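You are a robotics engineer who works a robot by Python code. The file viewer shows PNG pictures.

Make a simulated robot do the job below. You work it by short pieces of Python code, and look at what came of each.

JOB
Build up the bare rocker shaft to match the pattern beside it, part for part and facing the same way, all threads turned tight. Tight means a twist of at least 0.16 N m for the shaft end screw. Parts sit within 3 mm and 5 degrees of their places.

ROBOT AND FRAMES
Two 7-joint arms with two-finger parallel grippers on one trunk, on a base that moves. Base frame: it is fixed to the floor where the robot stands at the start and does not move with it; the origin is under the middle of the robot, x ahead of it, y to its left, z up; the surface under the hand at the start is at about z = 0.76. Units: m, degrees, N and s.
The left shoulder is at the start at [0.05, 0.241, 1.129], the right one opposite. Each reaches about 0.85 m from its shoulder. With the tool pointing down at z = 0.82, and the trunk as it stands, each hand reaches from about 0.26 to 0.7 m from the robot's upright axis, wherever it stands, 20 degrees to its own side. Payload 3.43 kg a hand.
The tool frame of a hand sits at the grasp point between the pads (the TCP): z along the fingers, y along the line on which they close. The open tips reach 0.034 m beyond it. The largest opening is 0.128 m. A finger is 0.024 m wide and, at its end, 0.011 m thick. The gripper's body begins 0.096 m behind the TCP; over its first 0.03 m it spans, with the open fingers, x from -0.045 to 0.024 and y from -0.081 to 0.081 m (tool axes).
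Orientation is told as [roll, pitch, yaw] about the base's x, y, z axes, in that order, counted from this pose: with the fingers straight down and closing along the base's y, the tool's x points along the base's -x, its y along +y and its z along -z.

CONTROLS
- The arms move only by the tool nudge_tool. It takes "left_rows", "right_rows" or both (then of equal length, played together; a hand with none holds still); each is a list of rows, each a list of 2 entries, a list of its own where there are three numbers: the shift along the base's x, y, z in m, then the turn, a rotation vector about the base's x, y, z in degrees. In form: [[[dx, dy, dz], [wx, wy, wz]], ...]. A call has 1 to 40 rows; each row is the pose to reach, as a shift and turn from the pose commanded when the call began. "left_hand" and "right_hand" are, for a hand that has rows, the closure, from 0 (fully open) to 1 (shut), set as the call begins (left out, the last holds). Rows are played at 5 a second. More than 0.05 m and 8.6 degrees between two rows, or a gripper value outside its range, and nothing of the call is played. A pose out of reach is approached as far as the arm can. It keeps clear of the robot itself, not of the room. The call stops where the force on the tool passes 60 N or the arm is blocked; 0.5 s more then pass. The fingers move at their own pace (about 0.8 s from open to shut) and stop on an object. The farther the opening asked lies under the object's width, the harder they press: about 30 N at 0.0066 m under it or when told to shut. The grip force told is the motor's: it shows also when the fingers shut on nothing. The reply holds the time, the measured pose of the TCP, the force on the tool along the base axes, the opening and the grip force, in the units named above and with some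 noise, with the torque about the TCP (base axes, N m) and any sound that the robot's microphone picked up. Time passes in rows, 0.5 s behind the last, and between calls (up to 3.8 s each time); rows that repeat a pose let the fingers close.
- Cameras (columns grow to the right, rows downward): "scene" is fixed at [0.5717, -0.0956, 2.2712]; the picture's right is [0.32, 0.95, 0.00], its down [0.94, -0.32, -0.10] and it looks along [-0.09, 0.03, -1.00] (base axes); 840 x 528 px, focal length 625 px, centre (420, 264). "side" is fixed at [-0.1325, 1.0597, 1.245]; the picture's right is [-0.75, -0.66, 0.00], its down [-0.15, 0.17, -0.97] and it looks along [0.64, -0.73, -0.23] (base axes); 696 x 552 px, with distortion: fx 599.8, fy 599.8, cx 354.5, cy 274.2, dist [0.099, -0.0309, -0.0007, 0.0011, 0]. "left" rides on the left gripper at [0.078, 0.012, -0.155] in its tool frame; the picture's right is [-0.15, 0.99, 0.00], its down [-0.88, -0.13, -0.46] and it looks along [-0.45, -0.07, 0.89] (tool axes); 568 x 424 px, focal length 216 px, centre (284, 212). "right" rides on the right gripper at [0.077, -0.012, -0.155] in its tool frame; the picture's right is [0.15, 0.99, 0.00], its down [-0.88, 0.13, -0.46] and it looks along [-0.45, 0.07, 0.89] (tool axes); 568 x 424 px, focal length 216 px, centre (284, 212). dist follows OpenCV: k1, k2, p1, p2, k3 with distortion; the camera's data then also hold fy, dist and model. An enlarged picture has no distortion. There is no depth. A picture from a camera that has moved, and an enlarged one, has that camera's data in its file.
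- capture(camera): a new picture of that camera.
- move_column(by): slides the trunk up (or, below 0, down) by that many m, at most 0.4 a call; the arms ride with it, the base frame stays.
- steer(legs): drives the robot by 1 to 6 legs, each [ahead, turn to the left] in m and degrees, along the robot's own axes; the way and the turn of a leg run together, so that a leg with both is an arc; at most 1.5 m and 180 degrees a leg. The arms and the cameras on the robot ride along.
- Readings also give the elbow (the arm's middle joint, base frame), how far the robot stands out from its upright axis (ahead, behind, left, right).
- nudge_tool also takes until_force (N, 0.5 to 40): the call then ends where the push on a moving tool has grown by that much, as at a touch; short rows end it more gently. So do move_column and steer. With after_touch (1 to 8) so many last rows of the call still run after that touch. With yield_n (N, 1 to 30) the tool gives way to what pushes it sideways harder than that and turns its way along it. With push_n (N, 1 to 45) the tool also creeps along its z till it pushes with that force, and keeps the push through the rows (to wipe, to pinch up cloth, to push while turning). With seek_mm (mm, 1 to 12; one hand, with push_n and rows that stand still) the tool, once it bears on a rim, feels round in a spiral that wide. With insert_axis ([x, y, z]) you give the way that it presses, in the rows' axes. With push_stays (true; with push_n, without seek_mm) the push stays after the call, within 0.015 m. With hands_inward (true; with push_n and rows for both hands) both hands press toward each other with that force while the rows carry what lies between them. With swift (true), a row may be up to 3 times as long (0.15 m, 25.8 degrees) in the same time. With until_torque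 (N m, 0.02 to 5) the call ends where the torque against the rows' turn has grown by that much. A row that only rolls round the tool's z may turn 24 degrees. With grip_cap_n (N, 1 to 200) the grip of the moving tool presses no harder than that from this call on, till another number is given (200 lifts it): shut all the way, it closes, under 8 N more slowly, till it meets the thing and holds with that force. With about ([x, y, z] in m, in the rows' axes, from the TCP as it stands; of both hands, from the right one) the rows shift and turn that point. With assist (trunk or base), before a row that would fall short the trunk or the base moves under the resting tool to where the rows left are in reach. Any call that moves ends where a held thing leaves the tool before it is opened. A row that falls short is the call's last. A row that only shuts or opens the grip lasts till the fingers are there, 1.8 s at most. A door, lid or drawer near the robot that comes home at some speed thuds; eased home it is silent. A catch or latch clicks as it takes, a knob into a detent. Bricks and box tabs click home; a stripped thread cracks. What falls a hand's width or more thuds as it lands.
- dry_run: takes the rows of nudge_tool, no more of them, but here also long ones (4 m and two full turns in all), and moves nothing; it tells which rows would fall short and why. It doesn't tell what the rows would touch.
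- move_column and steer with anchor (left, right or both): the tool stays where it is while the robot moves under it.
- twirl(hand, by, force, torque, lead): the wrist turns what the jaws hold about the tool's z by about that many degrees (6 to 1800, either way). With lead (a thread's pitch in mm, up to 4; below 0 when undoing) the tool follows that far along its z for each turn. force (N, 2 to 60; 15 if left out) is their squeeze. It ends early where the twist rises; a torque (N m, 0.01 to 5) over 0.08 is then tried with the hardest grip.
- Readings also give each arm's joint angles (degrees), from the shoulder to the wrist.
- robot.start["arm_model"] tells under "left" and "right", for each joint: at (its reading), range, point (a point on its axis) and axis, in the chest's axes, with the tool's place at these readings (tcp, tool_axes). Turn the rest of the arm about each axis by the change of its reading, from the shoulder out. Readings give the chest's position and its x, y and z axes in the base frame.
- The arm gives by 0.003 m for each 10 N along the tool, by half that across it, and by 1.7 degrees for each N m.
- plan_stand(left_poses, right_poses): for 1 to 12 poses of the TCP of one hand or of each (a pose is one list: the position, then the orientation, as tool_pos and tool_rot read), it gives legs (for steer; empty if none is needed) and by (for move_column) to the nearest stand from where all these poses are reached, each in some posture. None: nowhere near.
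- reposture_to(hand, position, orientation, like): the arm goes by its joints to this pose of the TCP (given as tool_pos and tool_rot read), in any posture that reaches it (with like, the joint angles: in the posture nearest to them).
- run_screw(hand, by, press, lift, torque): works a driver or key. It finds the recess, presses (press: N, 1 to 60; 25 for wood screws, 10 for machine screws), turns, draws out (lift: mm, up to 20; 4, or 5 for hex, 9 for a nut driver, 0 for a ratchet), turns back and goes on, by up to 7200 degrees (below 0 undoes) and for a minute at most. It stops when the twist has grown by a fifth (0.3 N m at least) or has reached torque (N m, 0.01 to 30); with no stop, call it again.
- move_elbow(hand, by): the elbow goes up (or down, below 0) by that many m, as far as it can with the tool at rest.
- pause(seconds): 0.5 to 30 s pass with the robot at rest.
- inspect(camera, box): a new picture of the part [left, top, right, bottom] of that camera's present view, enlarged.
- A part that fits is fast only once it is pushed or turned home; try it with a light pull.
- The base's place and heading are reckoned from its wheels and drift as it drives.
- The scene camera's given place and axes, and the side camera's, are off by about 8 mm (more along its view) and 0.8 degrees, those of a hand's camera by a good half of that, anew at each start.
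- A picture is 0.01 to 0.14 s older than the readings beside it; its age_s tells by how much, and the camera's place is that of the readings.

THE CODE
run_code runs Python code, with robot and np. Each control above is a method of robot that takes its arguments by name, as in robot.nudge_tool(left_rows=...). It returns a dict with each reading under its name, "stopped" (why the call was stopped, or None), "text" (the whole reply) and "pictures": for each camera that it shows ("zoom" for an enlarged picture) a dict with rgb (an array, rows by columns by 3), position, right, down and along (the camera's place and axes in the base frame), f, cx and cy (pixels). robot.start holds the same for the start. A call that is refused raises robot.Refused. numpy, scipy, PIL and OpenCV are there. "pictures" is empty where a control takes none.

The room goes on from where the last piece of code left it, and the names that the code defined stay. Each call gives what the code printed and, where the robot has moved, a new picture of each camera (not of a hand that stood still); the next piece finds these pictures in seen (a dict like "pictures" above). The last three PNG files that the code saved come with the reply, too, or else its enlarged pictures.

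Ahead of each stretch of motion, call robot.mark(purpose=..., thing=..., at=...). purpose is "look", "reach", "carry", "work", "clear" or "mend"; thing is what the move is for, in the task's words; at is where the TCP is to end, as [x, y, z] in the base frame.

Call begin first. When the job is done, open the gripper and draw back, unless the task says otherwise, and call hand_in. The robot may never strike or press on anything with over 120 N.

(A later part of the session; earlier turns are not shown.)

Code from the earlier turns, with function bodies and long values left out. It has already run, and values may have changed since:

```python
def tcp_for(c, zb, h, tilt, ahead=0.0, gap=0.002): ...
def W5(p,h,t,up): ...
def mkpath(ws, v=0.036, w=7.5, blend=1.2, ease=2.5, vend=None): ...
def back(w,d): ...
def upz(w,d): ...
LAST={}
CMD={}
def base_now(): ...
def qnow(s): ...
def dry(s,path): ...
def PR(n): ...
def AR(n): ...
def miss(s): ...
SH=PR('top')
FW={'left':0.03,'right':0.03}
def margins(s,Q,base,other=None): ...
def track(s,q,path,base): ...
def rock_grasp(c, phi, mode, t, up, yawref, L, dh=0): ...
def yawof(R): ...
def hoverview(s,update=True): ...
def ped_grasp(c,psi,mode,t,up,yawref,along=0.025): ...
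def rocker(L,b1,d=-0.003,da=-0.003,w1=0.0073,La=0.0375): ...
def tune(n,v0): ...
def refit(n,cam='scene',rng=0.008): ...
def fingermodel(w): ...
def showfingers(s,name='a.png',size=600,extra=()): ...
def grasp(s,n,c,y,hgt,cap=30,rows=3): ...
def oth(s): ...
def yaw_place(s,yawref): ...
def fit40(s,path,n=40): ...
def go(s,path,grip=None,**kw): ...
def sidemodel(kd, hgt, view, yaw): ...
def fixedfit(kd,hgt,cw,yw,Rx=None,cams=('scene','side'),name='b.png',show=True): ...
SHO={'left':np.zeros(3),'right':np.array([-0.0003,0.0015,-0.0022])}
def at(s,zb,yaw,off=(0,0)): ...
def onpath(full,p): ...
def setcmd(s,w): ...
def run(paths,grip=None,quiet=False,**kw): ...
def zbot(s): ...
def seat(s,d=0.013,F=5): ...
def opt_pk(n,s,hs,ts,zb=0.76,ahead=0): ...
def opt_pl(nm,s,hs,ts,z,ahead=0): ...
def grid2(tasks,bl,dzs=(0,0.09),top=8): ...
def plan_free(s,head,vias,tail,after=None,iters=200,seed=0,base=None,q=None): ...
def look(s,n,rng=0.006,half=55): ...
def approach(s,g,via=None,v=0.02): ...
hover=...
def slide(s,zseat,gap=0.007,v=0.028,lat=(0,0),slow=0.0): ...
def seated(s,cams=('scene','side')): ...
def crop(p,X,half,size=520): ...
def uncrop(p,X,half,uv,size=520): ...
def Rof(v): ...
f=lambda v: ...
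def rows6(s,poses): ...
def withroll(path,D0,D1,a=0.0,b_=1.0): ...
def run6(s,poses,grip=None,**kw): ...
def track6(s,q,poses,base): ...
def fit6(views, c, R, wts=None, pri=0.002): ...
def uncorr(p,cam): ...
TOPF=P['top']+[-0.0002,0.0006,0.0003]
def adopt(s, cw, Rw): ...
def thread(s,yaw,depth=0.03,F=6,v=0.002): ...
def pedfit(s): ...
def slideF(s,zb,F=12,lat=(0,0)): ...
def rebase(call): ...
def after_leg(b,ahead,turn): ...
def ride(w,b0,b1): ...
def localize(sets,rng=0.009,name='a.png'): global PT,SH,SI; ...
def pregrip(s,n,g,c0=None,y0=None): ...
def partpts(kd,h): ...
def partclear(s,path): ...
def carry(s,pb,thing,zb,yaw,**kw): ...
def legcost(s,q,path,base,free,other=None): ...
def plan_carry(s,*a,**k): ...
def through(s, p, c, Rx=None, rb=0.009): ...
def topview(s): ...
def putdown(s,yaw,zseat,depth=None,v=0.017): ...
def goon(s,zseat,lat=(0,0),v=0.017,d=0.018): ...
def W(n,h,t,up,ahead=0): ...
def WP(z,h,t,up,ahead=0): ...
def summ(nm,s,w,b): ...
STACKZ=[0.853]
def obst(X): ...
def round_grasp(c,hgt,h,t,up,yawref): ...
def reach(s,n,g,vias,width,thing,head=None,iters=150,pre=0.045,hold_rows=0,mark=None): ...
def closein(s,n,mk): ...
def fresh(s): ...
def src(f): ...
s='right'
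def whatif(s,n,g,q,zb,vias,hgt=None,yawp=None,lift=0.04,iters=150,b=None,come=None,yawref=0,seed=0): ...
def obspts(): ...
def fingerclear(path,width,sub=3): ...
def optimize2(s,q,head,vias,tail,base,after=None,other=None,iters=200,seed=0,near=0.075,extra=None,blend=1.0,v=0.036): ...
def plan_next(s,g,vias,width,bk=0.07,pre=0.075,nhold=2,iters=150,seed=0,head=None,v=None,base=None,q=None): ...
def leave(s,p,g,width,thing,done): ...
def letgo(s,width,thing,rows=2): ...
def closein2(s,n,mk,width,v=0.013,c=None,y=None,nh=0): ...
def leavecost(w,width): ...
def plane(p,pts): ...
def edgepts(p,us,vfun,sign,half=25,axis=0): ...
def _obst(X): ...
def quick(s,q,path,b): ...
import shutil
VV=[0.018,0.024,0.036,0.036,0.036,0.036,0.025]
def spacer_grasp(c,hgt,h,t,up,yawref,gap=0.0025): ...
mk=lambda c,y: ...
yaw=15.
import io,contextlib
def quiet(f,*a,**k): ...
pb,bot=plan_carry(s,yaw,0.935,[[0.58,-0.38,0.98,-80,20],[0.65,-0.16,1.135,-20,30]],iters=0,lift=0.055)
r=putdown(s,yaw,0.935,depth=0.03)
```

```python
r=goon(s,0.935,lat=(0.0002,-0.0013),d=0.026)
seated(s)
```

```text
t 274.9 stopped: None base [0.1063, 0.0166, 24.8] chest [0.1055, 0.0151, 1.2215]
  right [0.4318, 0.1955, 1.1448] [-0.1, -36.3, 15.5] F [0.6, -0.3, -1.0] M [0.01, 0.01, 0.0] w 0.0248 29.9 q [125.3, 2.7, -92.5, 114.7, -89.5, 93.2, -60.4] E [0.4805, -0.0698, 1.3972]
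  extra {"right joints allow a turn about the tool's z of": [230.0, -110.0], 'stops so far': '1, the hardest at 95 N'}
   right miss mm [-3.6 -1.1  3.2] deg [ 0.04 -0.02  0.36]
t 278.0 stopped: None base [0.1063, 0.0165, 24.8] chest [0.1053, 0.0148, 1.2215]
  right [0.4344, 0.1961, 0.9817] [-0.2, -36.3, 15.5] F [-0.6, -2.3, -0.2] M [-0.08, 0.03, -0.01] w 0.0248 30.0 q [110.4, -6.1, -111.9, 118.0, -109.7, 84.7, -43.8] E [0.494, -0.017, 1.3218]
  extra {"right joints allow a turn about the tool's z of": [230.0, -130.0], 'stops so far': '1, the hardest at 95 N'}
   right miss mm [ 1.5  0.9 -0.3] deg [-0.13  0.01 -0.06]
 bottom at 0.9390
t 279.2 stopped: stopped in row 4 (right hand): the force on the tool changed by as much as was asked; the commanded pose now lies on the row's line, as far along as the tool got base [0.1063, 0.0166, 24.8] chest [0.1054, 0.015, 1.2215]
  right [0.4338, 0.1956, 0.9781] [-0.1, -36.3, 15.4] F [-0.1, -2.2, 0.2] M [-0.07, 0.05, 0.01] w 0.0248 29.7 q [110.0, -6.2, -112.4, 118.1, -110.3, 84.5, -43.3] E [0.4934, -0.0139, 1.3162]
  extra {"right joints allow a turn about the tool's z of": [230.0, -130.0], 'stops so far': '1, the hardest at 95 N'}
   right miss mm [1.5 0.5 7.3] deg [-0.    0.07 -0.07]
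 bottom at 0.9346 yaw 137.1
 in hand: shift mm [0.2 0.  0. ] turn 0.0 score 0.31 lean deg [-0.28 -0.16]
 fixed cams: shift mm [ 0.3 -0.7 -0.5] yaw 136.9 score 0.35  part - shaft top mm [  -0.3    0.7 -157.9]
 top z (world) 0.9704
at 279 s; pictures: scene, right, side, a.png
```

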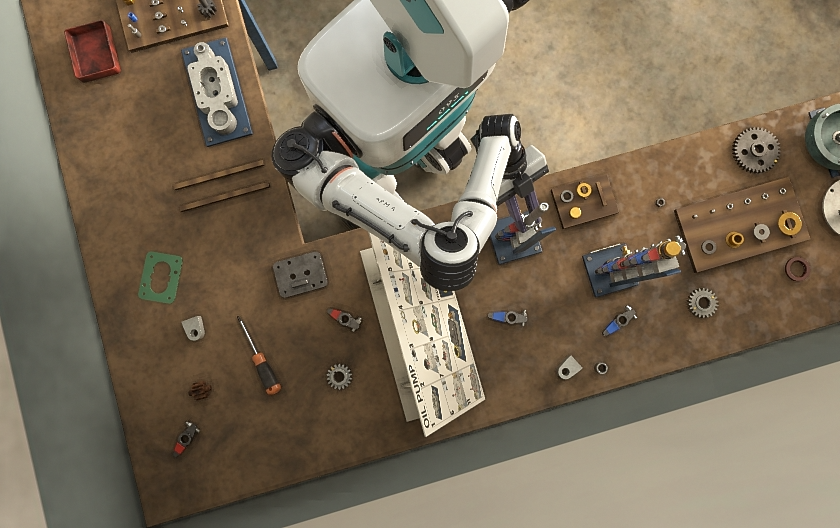

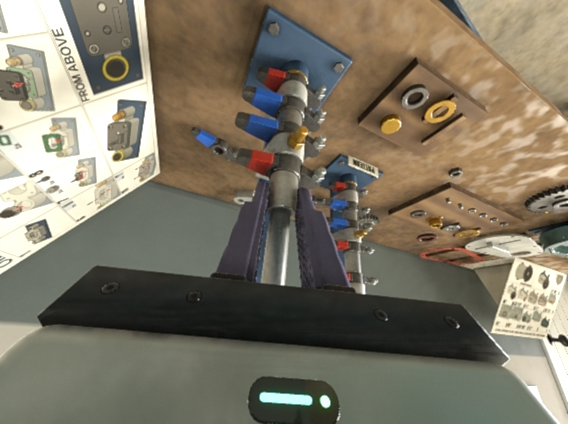

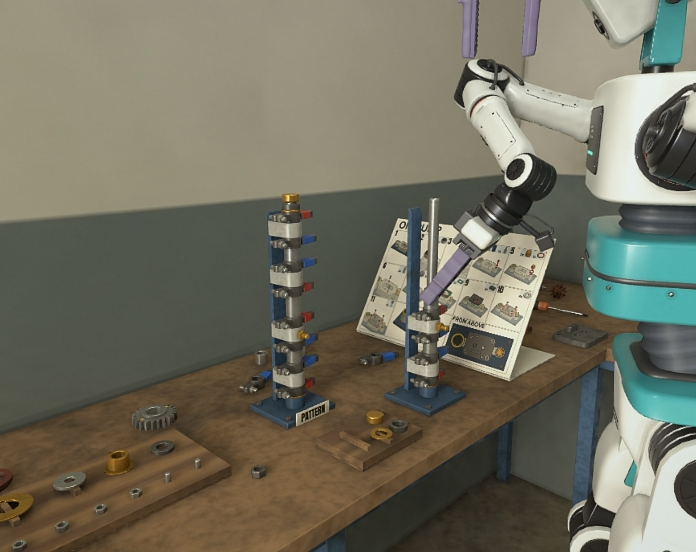

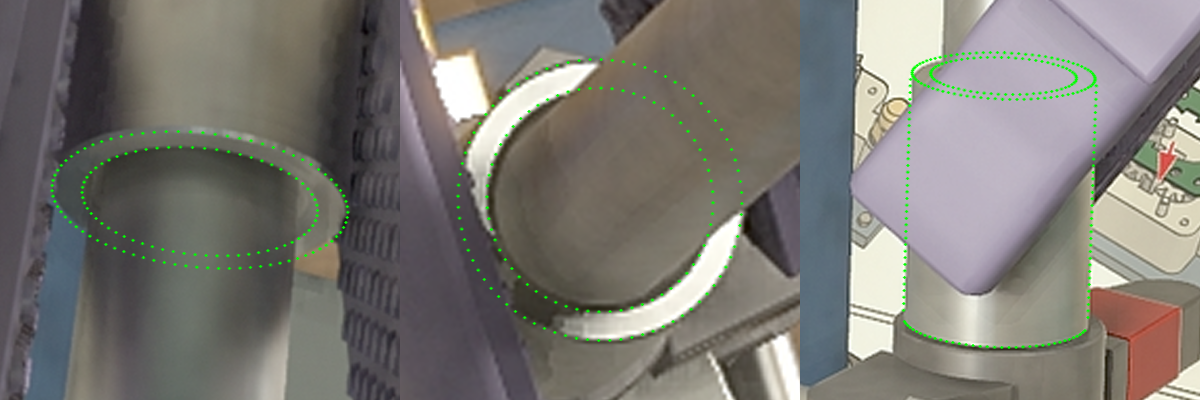

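```python
STACKZ[0]=0.971;b=base_now();w=CMD[s]['w'].copy();print(w)
hd=[w,back(w,0.04),np.array([0.398,0.175,1.04,13,30])]
for t in(30,34,38):
  g=rock_grasp(PR('R2'),AR('R2'),180,t,True,-130,0.047);print('t',t,g.round(3))
  wp=W5(tcp_for(SH,0.971,87.3,t,ahead=-0.001,gap=0.0022),87.3,t,True);print(' finger gaps',fingerclear(wp,0.028).round(4),fingerclear(wp,0.034).round(4),fingerclear(upz(wp,0.06),0.028).round(4))
  p=plan_next(s,g,[[0.42,0.07,1.08,-12,14],[0.57,-0.11,1.15,-65,-5],[0.57,-0.29,1.0,-115,-18]],0.036,iters=0,head=hd,nhold=3,v=VV)
  pp=np.r_[p,mkpath([p[-1],g])];Q,E=track(s,qnow(s),pp,b);print(dry(s,pp))
  FW[s]=0.021
  q,V=whatif(s,'R2',g,Q[-1],0.971,[[0.56,-0.27,1.06,-115,-t],[0.56,-0.08,1.19,-95,-t]],iters=0,yawref=-90)
```

```text
[ 0.4308  0.1957  0.9784 15.4029 36.3647]
t 30 [   0.502   -0.254    0.798 -136.849  -30.   ]
 finger gaps [[0.005 0.005]] [[0.008 0.002]] [[0.005 0.005]]
 cost 26.2 [[0.42, 0.07, 1.08, -12.0, 14.0], [0.57, -0.11, 1.15, -65.0, -5.0], [0.57, -0.29, 1.0, -115.0, -18.0]]
 n=36 err 0.0008 jm [ 48.   0.   0.   7.  43.  12. 128.] dq 11 end [ 122.  147. -147.  126. -121.   52.  -27.] E [ 0.14 -0.43  1.07] {'h_shaft': (0.027, 0), 'f_shaft': (-0.003, 0), 'f_post': (-0.025, 0), 'f_board': (0.041, 18), 'f_table': (0.002, 35), 'a_self': (0.026, 3), 'h_self': (0.007, 4)}
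 finger gap mm [  8.   8.   8.   9.   9.   9.   8.   7.   8.   9.  12.  13.  19.  28.  40.  39.  44.  50.  58.  65.  72.  82.  96. 112. 129.]
every row is in reach
 carry cost 8.6 [[0.56, -0.27, 1.06, -115.0, -30.0], [0.56, -0.08, 1.19, -95.0, -30.0]] yaw -92.6
 n=26 err 0.0005 jm [ 43.   0.   1.  11.  44.  25. 139.] dq 7 end [125.  31. -95. 116. -69.  61.  24.] E [ 0.52 -0.22  1.38] {'f_shaft': (0.013, 25), 'f_post': (0.032, 25), 'f_table': (0.008, 0)}
 n=8 err 0.0001 jm [ 46.  51.  34.  19.  62.  55. 132.] dq 6 end [ 111.   28. -113.  125. -102.   44.   40.] E [ 0.55 -0.19  1.31] {'h_shaft': (0.034, 7), 'f_shaft': (-0.004, 3), 'h_post': (0.032, 7), 'f_post': (-0.001, 3)}
 part clearance {'shaft': (0.012, 25), 'post': (0.036, 25), 'board': (0.048, 10)}
t 34 [   0.5     -0.256    0.797 -136.849  -34.   ]
 finger gaps [[0.005 0.005]] [[0.008 0.002]] [[0.005 0.005]]
 cost 26.2 [[0.42, 0.07, 1.08, -12.0, 14.0], [0.57, -0.11, 1.15, -65.0, -5.0], [0.57, -0.29, 1.0, -115.0, -18.0]]
 n=36 err 0.0007 jm [ 51.   0.   0.   9.  48.  12. 128.] dq 19 end [ 119.  147. -147.  125. -116.   44.  -32.] E [ 0.13 -0.43  1.09] {'h_shaft': (0.027, 0), 'f_shaft': (-0.003, 0), 'f_post': (-0.025, 0), 'f_board': (0.04, 18), 'f_table': (0.002, 35), 'a_self': (0.026, 3), 'h_self': (0.007, 4)}
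 finger gap mm [  8.   8.   8.   9.   9.   9.   8.   7.   8.   9.  12.  13.  19.  29.  40.  39.  44.  51.  59.  66.  74.  84.  99. 116. 132.]
every row is in reach
 carry cost 8.6 [[0.56, -0.27, 1.06, -115.0, -34.0], [0.56, -0.08, 1.19, -95.0, -34.0]] yaw -92.6
 n=26 err 0.0006 jm [ 48.   0.   1.  11.  48.  30. 135.] dq 8 end [120.  35. -91. 120. -75.  61.  27.] E [ 0.53 -0.23  1.35] {'f_shaft': (0.014, 25), 'f_post': (0.032, 25), 'f_table': (0.008, 0)}
 n=8 err 0.0001 jm [ 50.  56.  39.  16.  54.  55. 130.] dq 7 end [ 104.   33. -108.  128. -110.   47.   42.] E [ 0.56 -0.21  1.28] {'h_shaft': (0.036, 7), 'f_shaft': (-0.004, 3), 'h_post': (0.041, 6), 'f_post': (-0.001, 3)}
 part clearance {'shaft': (0.012, 25), 'post': (0.036, 25), 'board': (0.047, 10)}
t 38 [   0.498   -0.257    0.797 -136.849  -38.   ]
 finger gaps [[0.005 0.005]] [[0.008 0.002]] [[0.005 0.005]]
 cost 26.6 [[0.42, 0.07, 1.08, -12.0, 14.0], [0.57, -0.11, 1.15, -65.0, -5.0], [0.57, -0.29, 1.0, -115.0, -18.0]]
 n=36 err 0.0024 jm [ 51.   0.   0.  11.  54.  12. 123.] dq 18 end [ 116.  147. -147.  123. -109.   38.  -39.] E [ 0.13 -0.44  1.1 ] {'h_shaft': (0.027, 0), 'f_shaft': (-0.003, 0), 'f_post': (-0.025, 0), 'f_board': (0.04, 18), 'f_table': (0.003, 35), 'a_self': (0.026, 3), 'h_self': (0.007, 4)}
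 finger gap mm [  8.   8.   8.   9.   9.   9.   8.   7.   8.   9.  12.  14.  20.  30.  40.  40.  45.  52.  60.  67.  75.  86. 101. 119. 135.]
every row is in reach
 carry cost 8.8 [[0.56, -0.27, 1.06, -115.0, -38.0], [0.56, -0.08, 1.19, -95.0, -38.0]] yaw -92.6
 n=26 err 0.0007 jm [ 53.   0.   1.  12.  55.  35. 130.] dq 8 end [116.  38. -88. 124. -80.  59.  29.] E [ 0.53 -0.24  1.34] {'f_shaft': (0.014, 25), 'f_post': (0.033, 25), 'f_table': (0.009, 0)}
 n=8 err 0.0001 jm [ 54.  60.  42.  13.  48.  56. 130.] dq 7 end [  98.   37. -105.  130. -116.   47.   42.] E [ 0.56 -0.23  1.25] {'h_shaft': (0.041, 7), 'f_shaft': (-0.004, 3), 'f_post': (-0.001, 3)}
 part clearance {'shaft': (0.012, 25), 'post': (0.036, 25), 'board': (0.046, 10)}
at 279 s; pictures: scene, side
```

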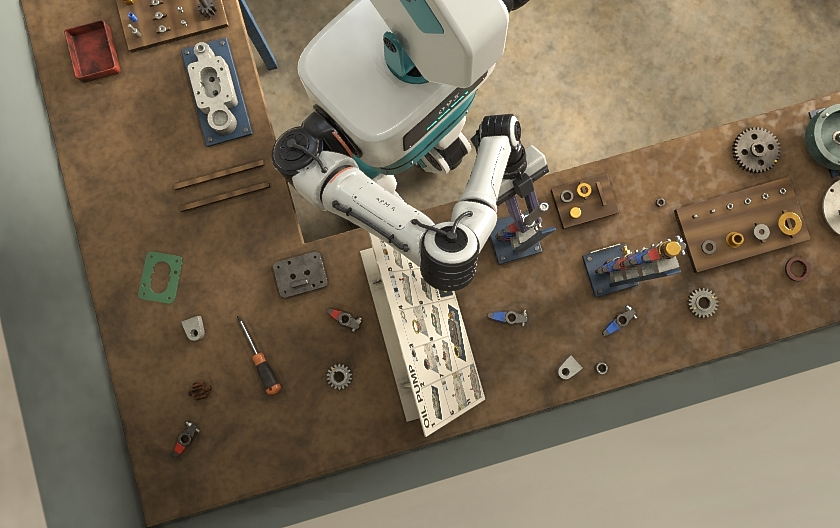

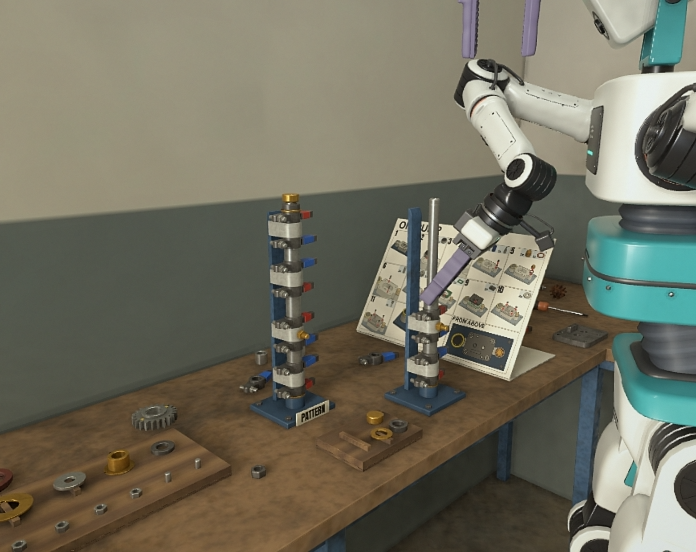

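```python
g=rock_grasp(PR('R2'),AR('R2'),180,30,True,-130,0.047)
p=plan_next(s,g,[[0.42,0.07,1.08,-12,14],[0.57,-0.12,1.16,-65,-5],[0.57,-0.30,1.01,-115,-16]],0.036,iters=0,head=hd,nhold=3,v=VV)
r=leave(s,p,g,0.036,'red rocker','long spacer')
c,y=look(s,'R2')
cw,yw,ims=fixedfit('R',0.018,np.r_[TOPF[:2],0.934],-93,name='a.png');print(cw)
```

```text
cost 26.5 [[0.42, 0.07, 1.08, -12.0, 14.0], [0.57, -0.12, 1.16, -65.0, -5.0], [0.57, -0.3, 1.01, -115.0, -16.0]]
 n=36 err 0.0008 jm [ 48.   0.   0.   7.  43.  10. 128.] dq 13 end [ 122.  147. -147.  126. -121.   52.  -27.] E [ 0.14 -0.43  1.07] {'h_shaft': (0.027, 0), 'f_shaft': (-0.003, 0), 'f_post': (-0.025, 0), 'f_table': (0.002, 35), 'a_self': (0.026, 3), 'h_self': (0.007, 4)}
 finger gap mm [  8.   8.   8.   9.   9.   9.   8.   7.   8.   9.  12.  13.  19.  29.  40.  39.  44.  51.  59.  67.  75.  86. 101. 119. 136.]
34 every row is in reach
t 286.8 stopped: None base [0.1063, 0.0166, 24.8] chest [0.1058, 0.0156, 1.2221]
  right [0.4801, -0.2784, 0.8612] [-0.4, 30.2, -137.0] F [-0.5, -0.4, 0.3] M [-0.01, -0.04, 0.01] w 0.036 0.1 q [98.1, 140.3, -130.8, 133.6, -107.2, 41.7, -24.9] E [0.1357, -0.4653, 1.1784]
  extra {"right joints allow a turn about the tool's z of": [200.0, -220.0], 'stops so far': '1, the hardest at 95 N'}
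   right miss mm [ 4.6  1.3 -0.6] deg [0.42 0.12 0.17]
  R2 seen vs map mm [1.4 1.3 0. ] yaw -0.4 score 0.70
 fixed cams: shift mm [ 0.3 -0.4 -0.3] yaw -93.4 score 0.31  part - shaft top mm [   0.1    0.2 -194.6]
[0.4468 0.1954 0.9337]
at 287 s; pictures: scene, right, side, b.png, a.png
```

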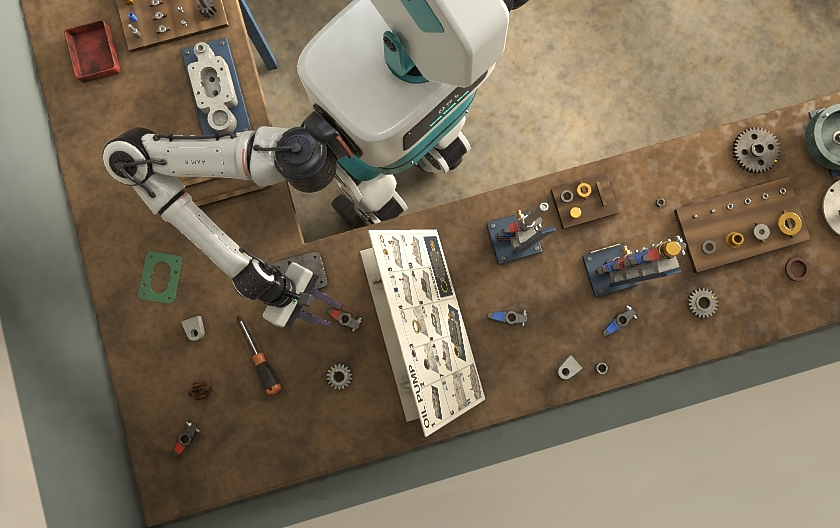

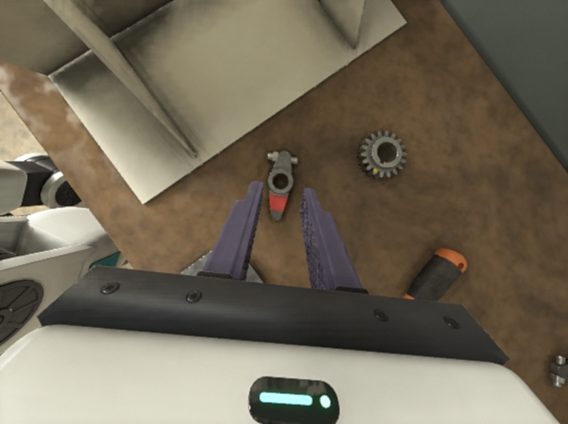

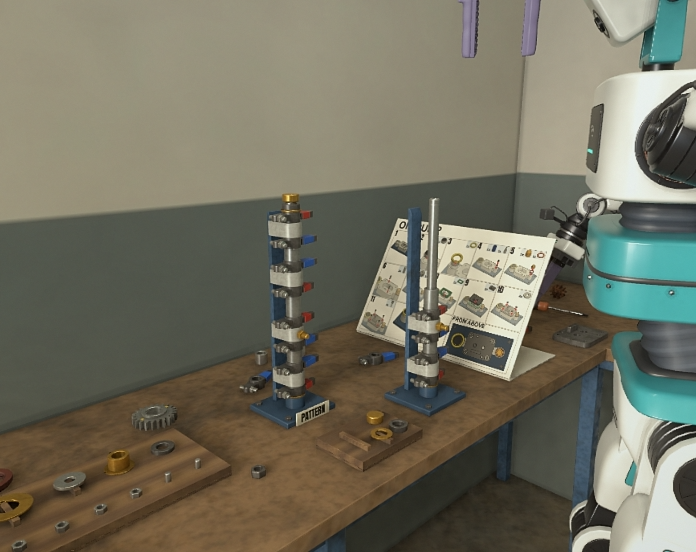

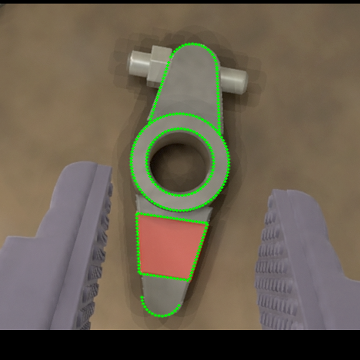

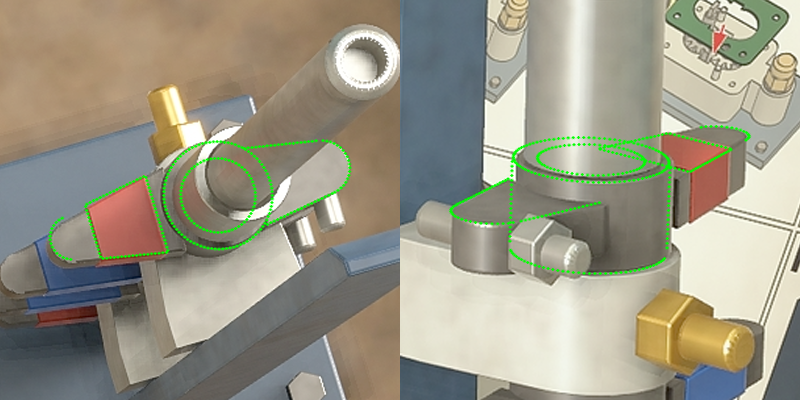

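```python
mk=lambda c,y:rock_grasp(c,y,180,30,True,-130,0.047)
c,y=closein2(s,'R2',mk,0.046,c=c,y=y,v=0.015)
```

```text
n=9 err 0.0006 jm [ 60.   7.   0.  10.  34.  74. 148.] dq 14 end [  99.  121. -147.  126. -130.   25.    3.] E [ 0.23 -0.49  1.18] {'f_table': (0.001, 7)}
9 rows
t 288.8 stopped: None base [0.1063, 0.0166, 24.8] chest [0.1041, 0.0156, 1.2212]
  right [0.5, -0.2542, 0.7971] [0.2, 30.0, -137.1] F [1.4, 0.2, 0.4] M [0.01, -0.01, -0.01] w 0.0459 0.1 q [98.8, 122.0, -146.9, 126.1, -129.7, 25.7, 1.9] E [0.2279, -0.4911, 1.1813]
  extra {"right joints allow a turn about the tool's z of": [170.0, -220.0], 'stops so far': '1, the hardest at 95 N'}
   right miss mm [-1.8 -3.   0.8] deg [-0.13 -0.15 -0.12]
 seen vs planned mm [ 0.9 -1.3  0. ] yaw -0.3 score 0.65  hand off (along, closing, up) [ 3.2 -0.6  0.8] [-0.1 -0. ]
at 289 s; pictures: scene, right, side, a.png
```

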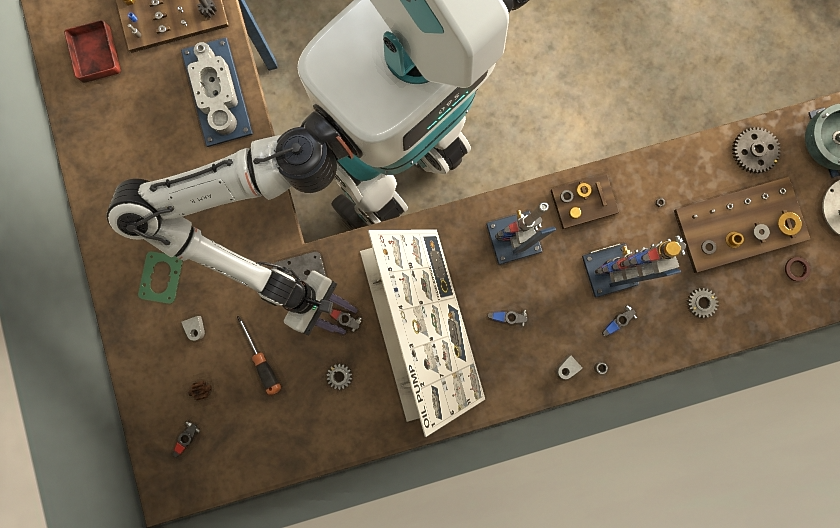

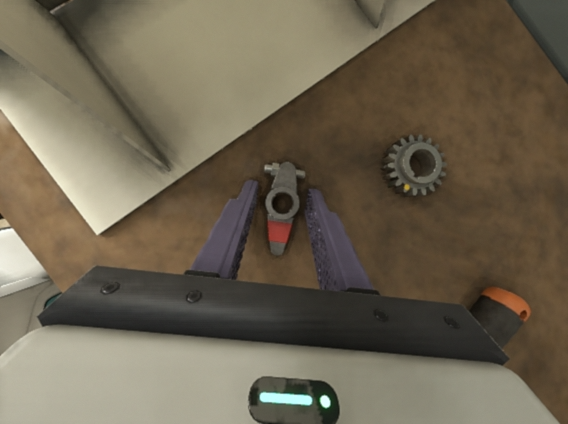

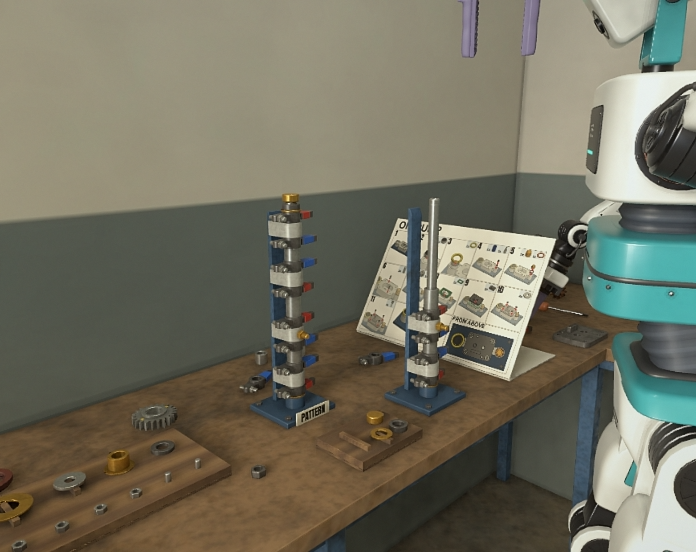

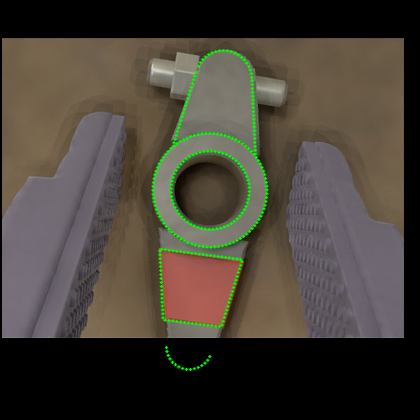

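```python
grasp(s,'R2',c,y,0.018,cap=200)
FW[s]=0.021;yaw=yaw_place(s,-90);print(yaw);SHO[s]=np.array([0.0005,0.0,-0.0005])
pb,bot=plan_carry(s,yaw,0.971,[[0.55,-0.285,1.07,-115,-28],[0.56,-0.09,1.19,-95,-30]],iters=0);partclear(s,pb)
Q,E=track(s,qnow(s),pb,base_now());print(np.c_[pb.round(3),Q.round(0)][::2]);print(dry(s,np.r_[pb,mkpath([pb[-1],bot])]));print(fingerclear(bot,LAST['right_grip_width']))
```

```text
t 290.0 stopped: None base [0.1063, 0.0166, 24.8] chest [0.1041, 0.0156, 1.221]
  right [0.5, -0.254, 0.7974] [0.2, 30.0, -137.1] F [-0.2, -0.3, 0.1] M [0.04, 0.02, 0.01] w 0.0292 30.4 q [98.7, 121.9, -146.7, 126.1, -129.4, 25.7, 1.8] E [0.2279, -0.4911, 1.1813]
  extra {"right joints allow a turn about the tool's z of": [170.0, -220.0], 'stops so far': '1, the hardest at 95 N'}
   right miss mm [-1.9 -2.8  1.1] deg [-0.08 -0.11 -0.11]
 on closing moved mm [-0.6  0.5  0. ] turn 0.5 score 0.61
 cl mm [-1.2 -0.1 23.3] tau -30.03 dyaw -0.28
-92.8424542043472
 cost 7.8 [[0.55, -0.285, 1.07, -115.0, -28.0], [0.56, -0.09, 1.19, -95.0, -30.0]]
 n=26 err 0.0005 jm [ 70.  19.   3.  10.  36.  23. 133.] dq 13 end [ 98.  28. -66. 116. -85.  85.  29.] E [ 0.56 -0.18  1.27] {'f_shaft': (0.015, 25), 'f_post': (0.034, 25), 'f_table': (0.008, 0)}
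 n=8 err 0.0001 jm [ 72.  51.  65.  19.  54.  31. 141.] dq 5 end [  80.   32.  -82.  125. -110.   71.   31.] E [ 0.56 -0.2   1.18] {'h_shaft': (0.036, 7), 'f_shaft': (-0.005, 3), 'h_post': (0.034, 7), 'f_post': (-0.002, 3)}
 lowest near the shaft 0.000
 part clearance {'shaft': (0.012, 25), 'post': (0.036, 25), 'board': (0.054, 0)}
[[   0.504   -0.253    0.805 -137.004  -29.978   98.     121.    -144.     127.    -128.      26.       2.   ]
 [   0.509   -0.257    0.859 -134.401  -29.744   85.     123.    -125.     132.    -112.      30.      -9.   ]
 [   0.522   -0.265    0.928 -128.546  -29.218   80.     127.    -105.     134.     -88.      42.     -27.   ]
 [   0.535   -0.274    0.997 -121.977  -28.639   82.     128.     -90.     130.     -73.      58.     -37.   ]
 [   0.547   -0.269    1.059 -115.466  -28.295   83.     124.     -77.     126.     -65.      72.     -39.   ]
 [   0.553   -0.227    1.104 -109.177  -28.602   84.     115.     -67.     125.     -62.      79.     -34.   ]
 [   0.556   -0.168    1.142 -103.007  -29.199   84.     102.     -58.     124.     -61.      84.     -25.   ]
 [   0.555   -0.107    1.175  -97.499  -29.744   86.      87.     -52.     122.     -62.      90.     -16.   ]
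 [   0.54    -0.044    1.194  -94.777  -29.983   90.      73.     -51.     122.     -65.      92.      -5.   ]
 [   0.514    0.021    1.202  -93.967  -30.014   93.      60.     -53.     123.     -69.      92.       8.   ]
 [   0.488    0.087    1.208  -93.372  -30.022   97.      47.     -57.     121.     -74.      90.      18.   ]
 [   0.463    0.148    1.205  -92.949  -30.028  100.      35.     -62.     118.     -79.      88.      25.   ]
 [   0.448    0.185    1.183  -92.848  -30.029   99.      28.     -66.     117.     -84.      85.      29.   ]]
every row is in reach
[[0.005  0.0039]]
at 290 s; pictures: scene, right, side, a.png
```

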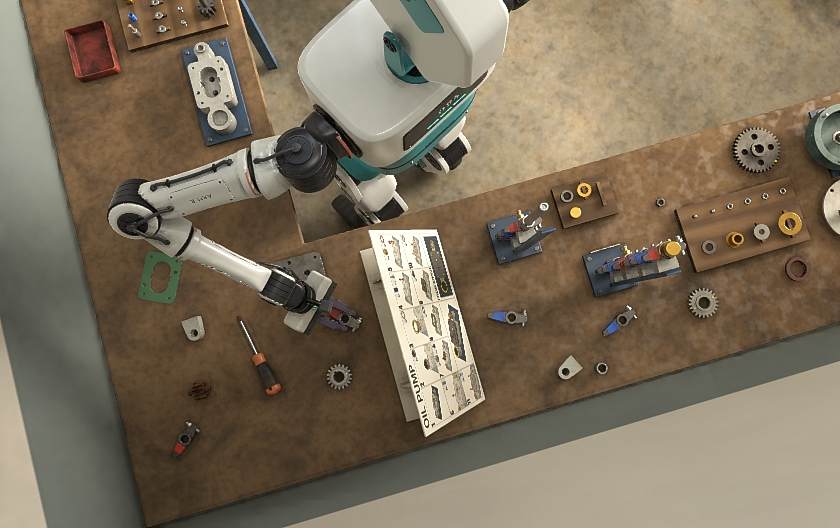

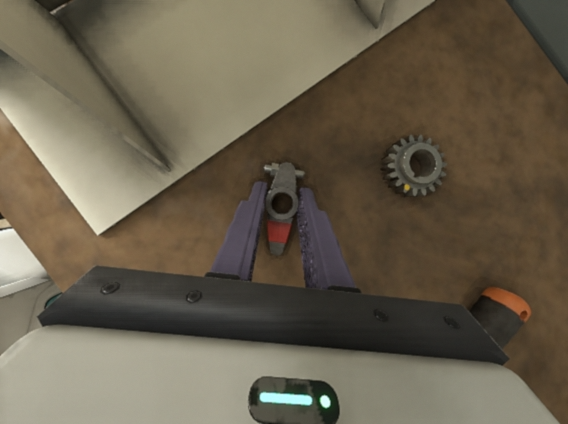

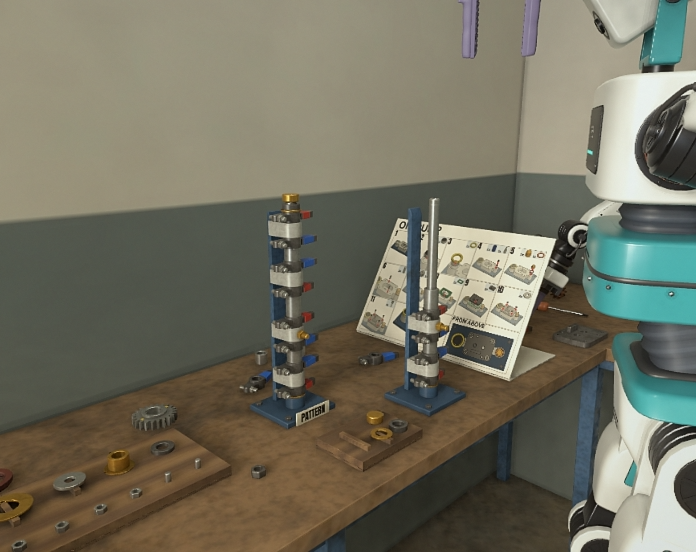

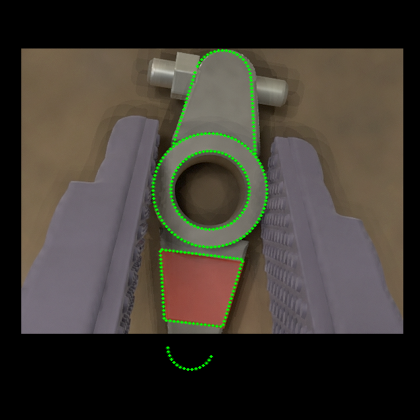

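```python
r=carry(s,pb,'red rocker',0.971,yaw)
o1,o2=hover(s);shutil.copy('a.png','b.png');print(topview(s));print(miss(s)*1000)
```

```text
part clearance {'shaft': (0.012, 25), 'post': (0.036, 25), 'board': (0.054, 0)}
every row is in reach
t 295.7 stopped: None base [0.1063, 0.0166, 24.8] chest [0.1053, 0.017, 1.2184]
  right [0.4457, 0.1907, 1.1776] [0.4, 30.0, -93.2] F [-0.5, 0.3, -2.1] M [0.0, 0.02, 0.01] w 0.0292 30.0 q [99.2, 27.4, -66.8, 116.5, -85.4, 84.5, 30.4] E [0.5566, -0.183, 1.2717]
  extra {"right joints allow a turn about the tool's z of": [140.0, -200.0], 'stops so far': '1, the hardest at 95 N'}
   right miss mm [-0.8  1.  -0.2] deg [-0.05 -0.26 -0.42]
 in hand: shift mm [ 0.1 -0.   0. ] turn -0.8 score 0.50 lean deg [-0.13  0.04]
 fixed cams: shift mm [0.4 0.9 0.7] yaw -93.9 score 0.32  part - shaft top mm [ 0.9  3.2 29.9]
 arm offset by fixed cams mm [ 0.1 -0.9 -1.2]  in-hand yaw (world) -94.0
 arm offset by hand cam mm [-1.7  2.1 -1.2] score 0.57
 in hand: shift mm [-0. -0. -0.] turn 0.0 score 0.50 lean deg [-0.13  0.04]
 scene: part - shaft [ 0.8  2.2 28.4] yaw -95.5 (hand -94.0) score 0.37 offset [0.1 0.2 0. ]
 hand: offset [-0.1  0.5  0. ] score 0.52 74
(array([0.0001, 0.0002, 0.    ]), array([-0.0001,  0.0005,  0.    ]), np.float64(-1.5389343909922133))
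[  -0.7621    1.0443   -0.2263 -423.9367   36.2671]
at 296 s; pictures: scene, right, side, b.png, a.png
```

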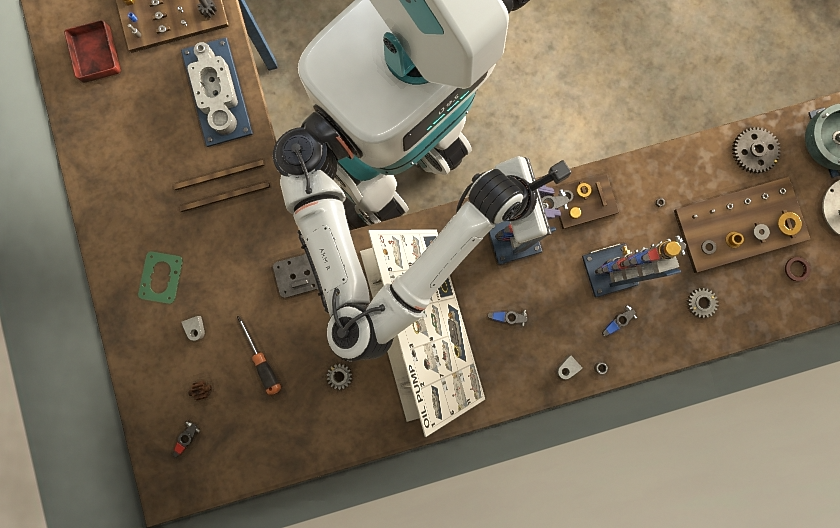

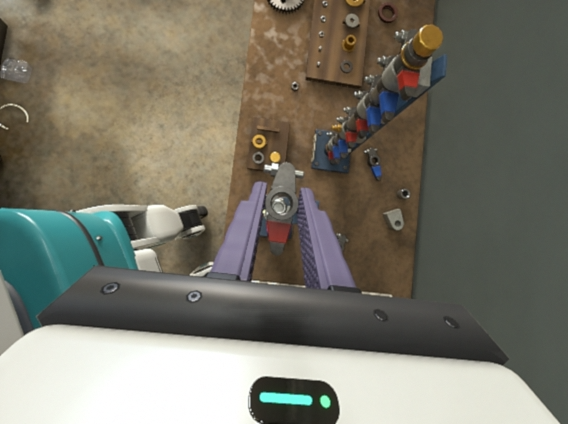

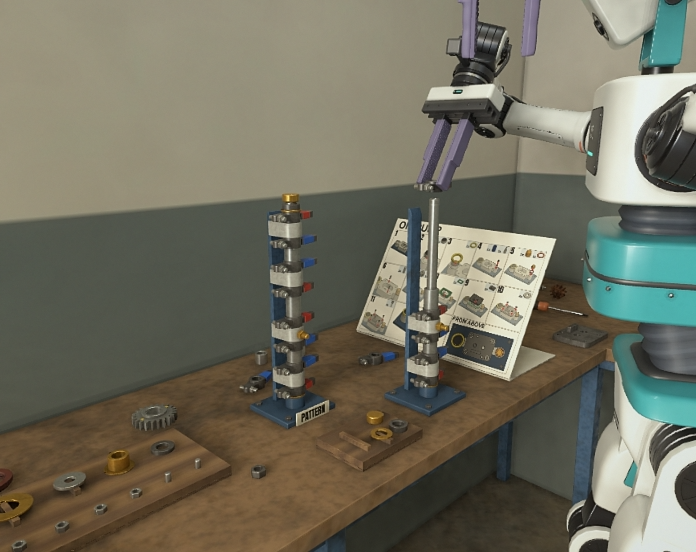

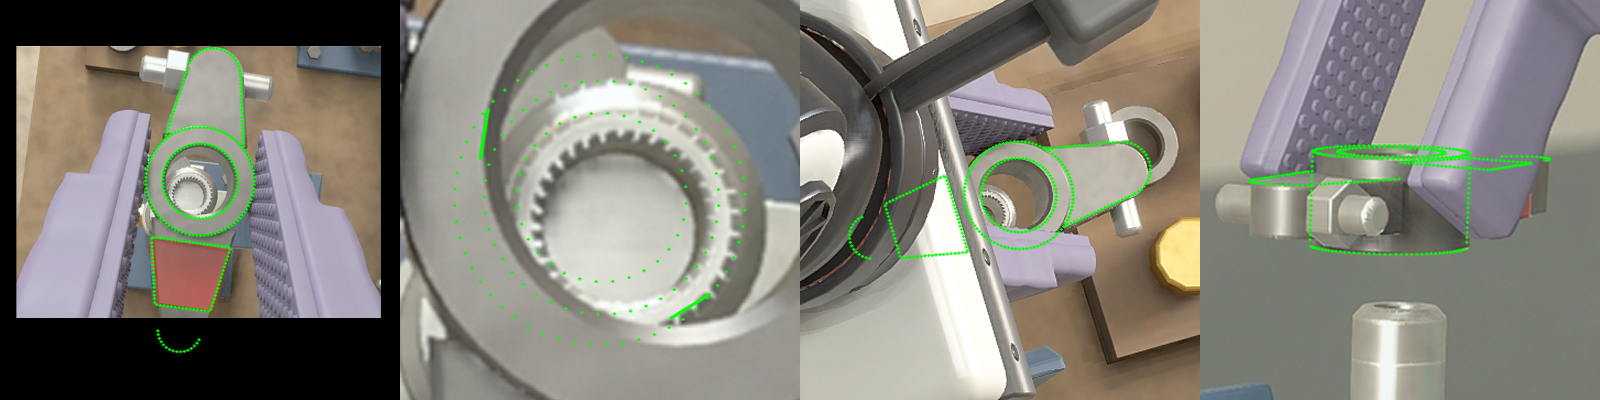

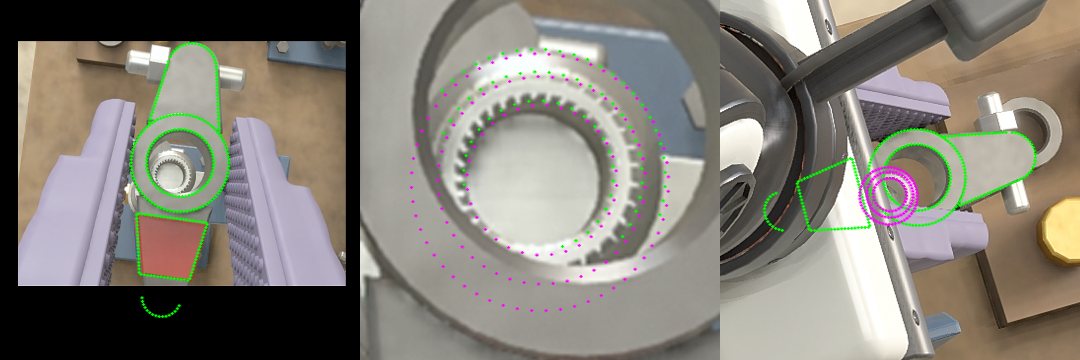

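```python
SHO[s]=np.array([0.0001,0.0001,-0.0012]);yaw=yaw_place(s,-90)+0.5;print(yaw)
r=putdown(s,yaw,0.971)
seated(s)
```

```text
-91.61150457269642
t 298.4 stopped: stopped in row 11 (right hand): the force on the tool changed by as much as was asked; the commanded pose now lies on the row's line, as far along as the tool got base [0.1063, 0.0166, 24.8] chest [0.1053, 0.016, 1.2195]
  right [0.4455, 0.1875, 1.1638] [0.4, 30.4, -91.2] F [0.4, 4.3, -2.1] M [0.13, -0.04, 0.03] w 0.0292 30.2 q [96.9, 28.9, -67.3, 118.5, -86.5, 83.0, 28.5] E [0.5593, -0.1871, 1.2589]
  extra {"right joints allow a turn about the tool's z of": [140.0, -200.0], 'stops so far': '1, the hardest at 95 N'}
   right miss mm [-0.2 -0.2 22.4] deg [ 0.25 -0.27 -0.32]
 bottom - shaft top mm [ 0.7 -1.  -3.3] yaw -92.0
CHECK
 in hand: shift mm [ 0. -0. -0.] turn 0.0 score 0.48 lean deg [-0.14 -0.29]
 fixed cams: shift mm [-0.9  0.6  0.3] yaw -92.7 score 0.35  part - shaft top mm [-0.2 -0.5 15.1]
 top z (world) 1.1433
at 298 s; pictures: scene, right, side, a.png
```

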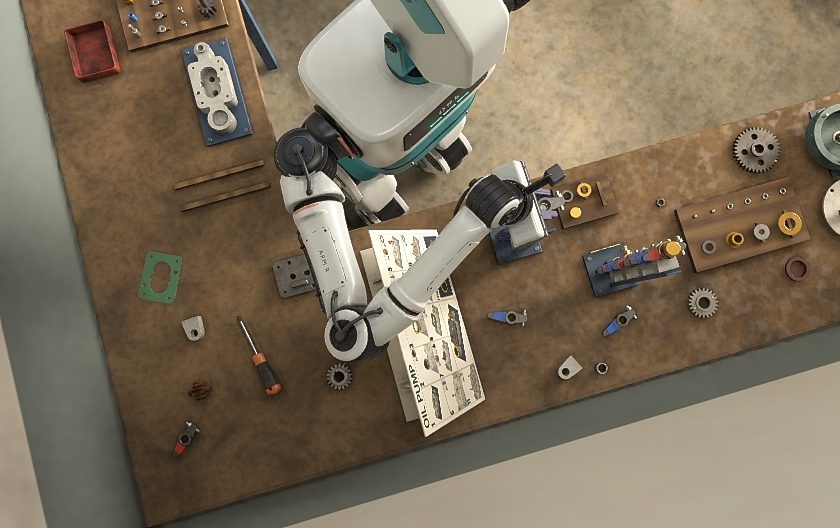

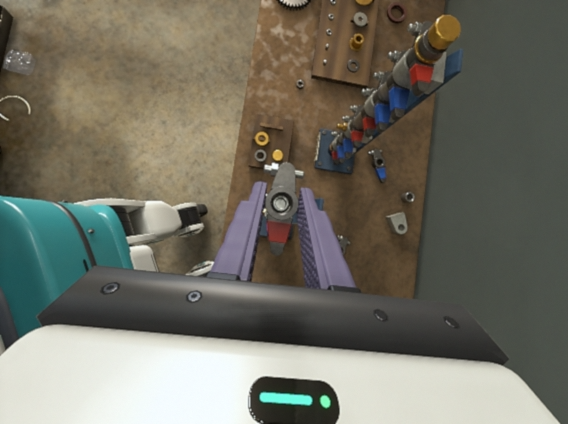

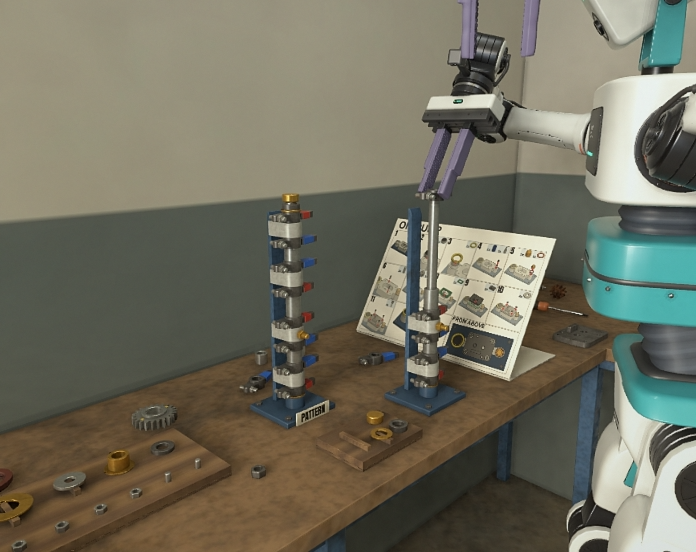

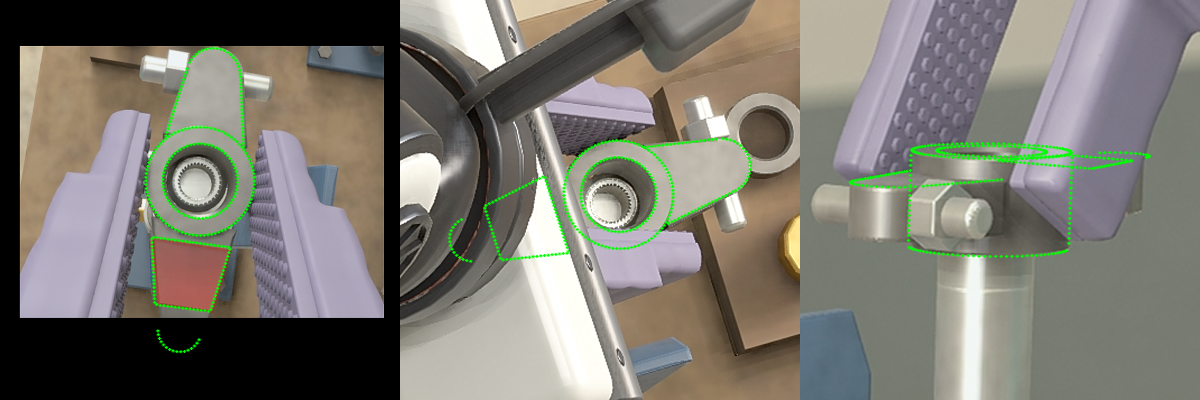

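```python
r=goon(s,0.971,lat=(0.0003,0.0015),d=0.026)
seated(s)
```

```text
t 300.4 stopped: None base [0.1063, 0.0166, 24.8] chest [0.1052, 0.0159, 1.2195]
  right [0.4455, 0.1893, 1.1403] [0.4, 30.4, -91.2] F [2.0, 4.2, 0.0] M [0.1, -0.01, -0.02] w 0.0292 30.0 q [94.4, 29.6, -69.1, 120.5, -89.8, 81.2, 29.0] E [0.5617, -0.1898, 1.2492]
  extra {"right joints allow a turn about the tool's z of": [140.0, -200.0], 'stops so far': '1, the hardest at 95 N'}
   right miss mm [-1.1 -0.2  2.4] deg [ 0.34 -0.47 -0.28]
t 302.9 stopped: None base [0.1063, 0.0166, 24.8] chest [0.1049, 0.0155, 1.2195]
  right [0.4459, 0.1887, 1.0121] [0.2, 30.2, -91.2] F [-1.4, 0.8, -2.2] M [-0.01, 0.05, 0.04] w 0.0292 30.3 q [80.0, 32.3, -80.5, 125.3, -109.2, 71.7, 29.4] E [0.5577, -0.2039, 1.1764]
  extra {"right joints allow a turn about the tool's z of": [170.0, -210.0], 'stops so far': '1, the hardest at 95 N'}
   right miss mm [ 0.1 -1.1  1. ] deg [ 0.12 -0.2  -0.17]
 bottom at 0.9744
t 304.4 stopped: stopped in row 5 (right hand): the force on the tool changed by as much as was asked; the commanded pose now lies on the row's line, as far along as the tool got base [0.1063, 0.0166, 24.8] chest [0.1056, 0.0164, 1.2187]
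  right [0.4463, 0.1886, 1.007] [0.3, 30.2, -91.3] F [-0.7, -0.6, -0.2] M [0.0, 0.06, 0.02] w 0.0292 29.7 q [79.4, 32.2, -80.8, 125.3, -110.1, 71.6, 29.6] E [0.5582, -0.2049, 1.1744]
  extra {"right joints allow a turn about the tool's z of": [170.0, -210.0], 'stops so far': '1, the hardest at 95 N'}
   right miss mm [-0.9  0.3  8.3] deg [ 0.06 -0.2  -0.35]
 bottom at 0.9697 yaw -92.0
 in hand: shift mm [ 0.  -0.1 -0. ] turn 1.0 score 0.37 lean deg [-0.08 -0.1 ]
 fixed cams: shift mm [-0.2 -0.6  0.5] yaw -93.6 score 0.23  part - shaft top mm [   0.     0.1 -140.3]
 top z (world) 0.9880
at 304 s; pictures: scene, right, side, a.png
```

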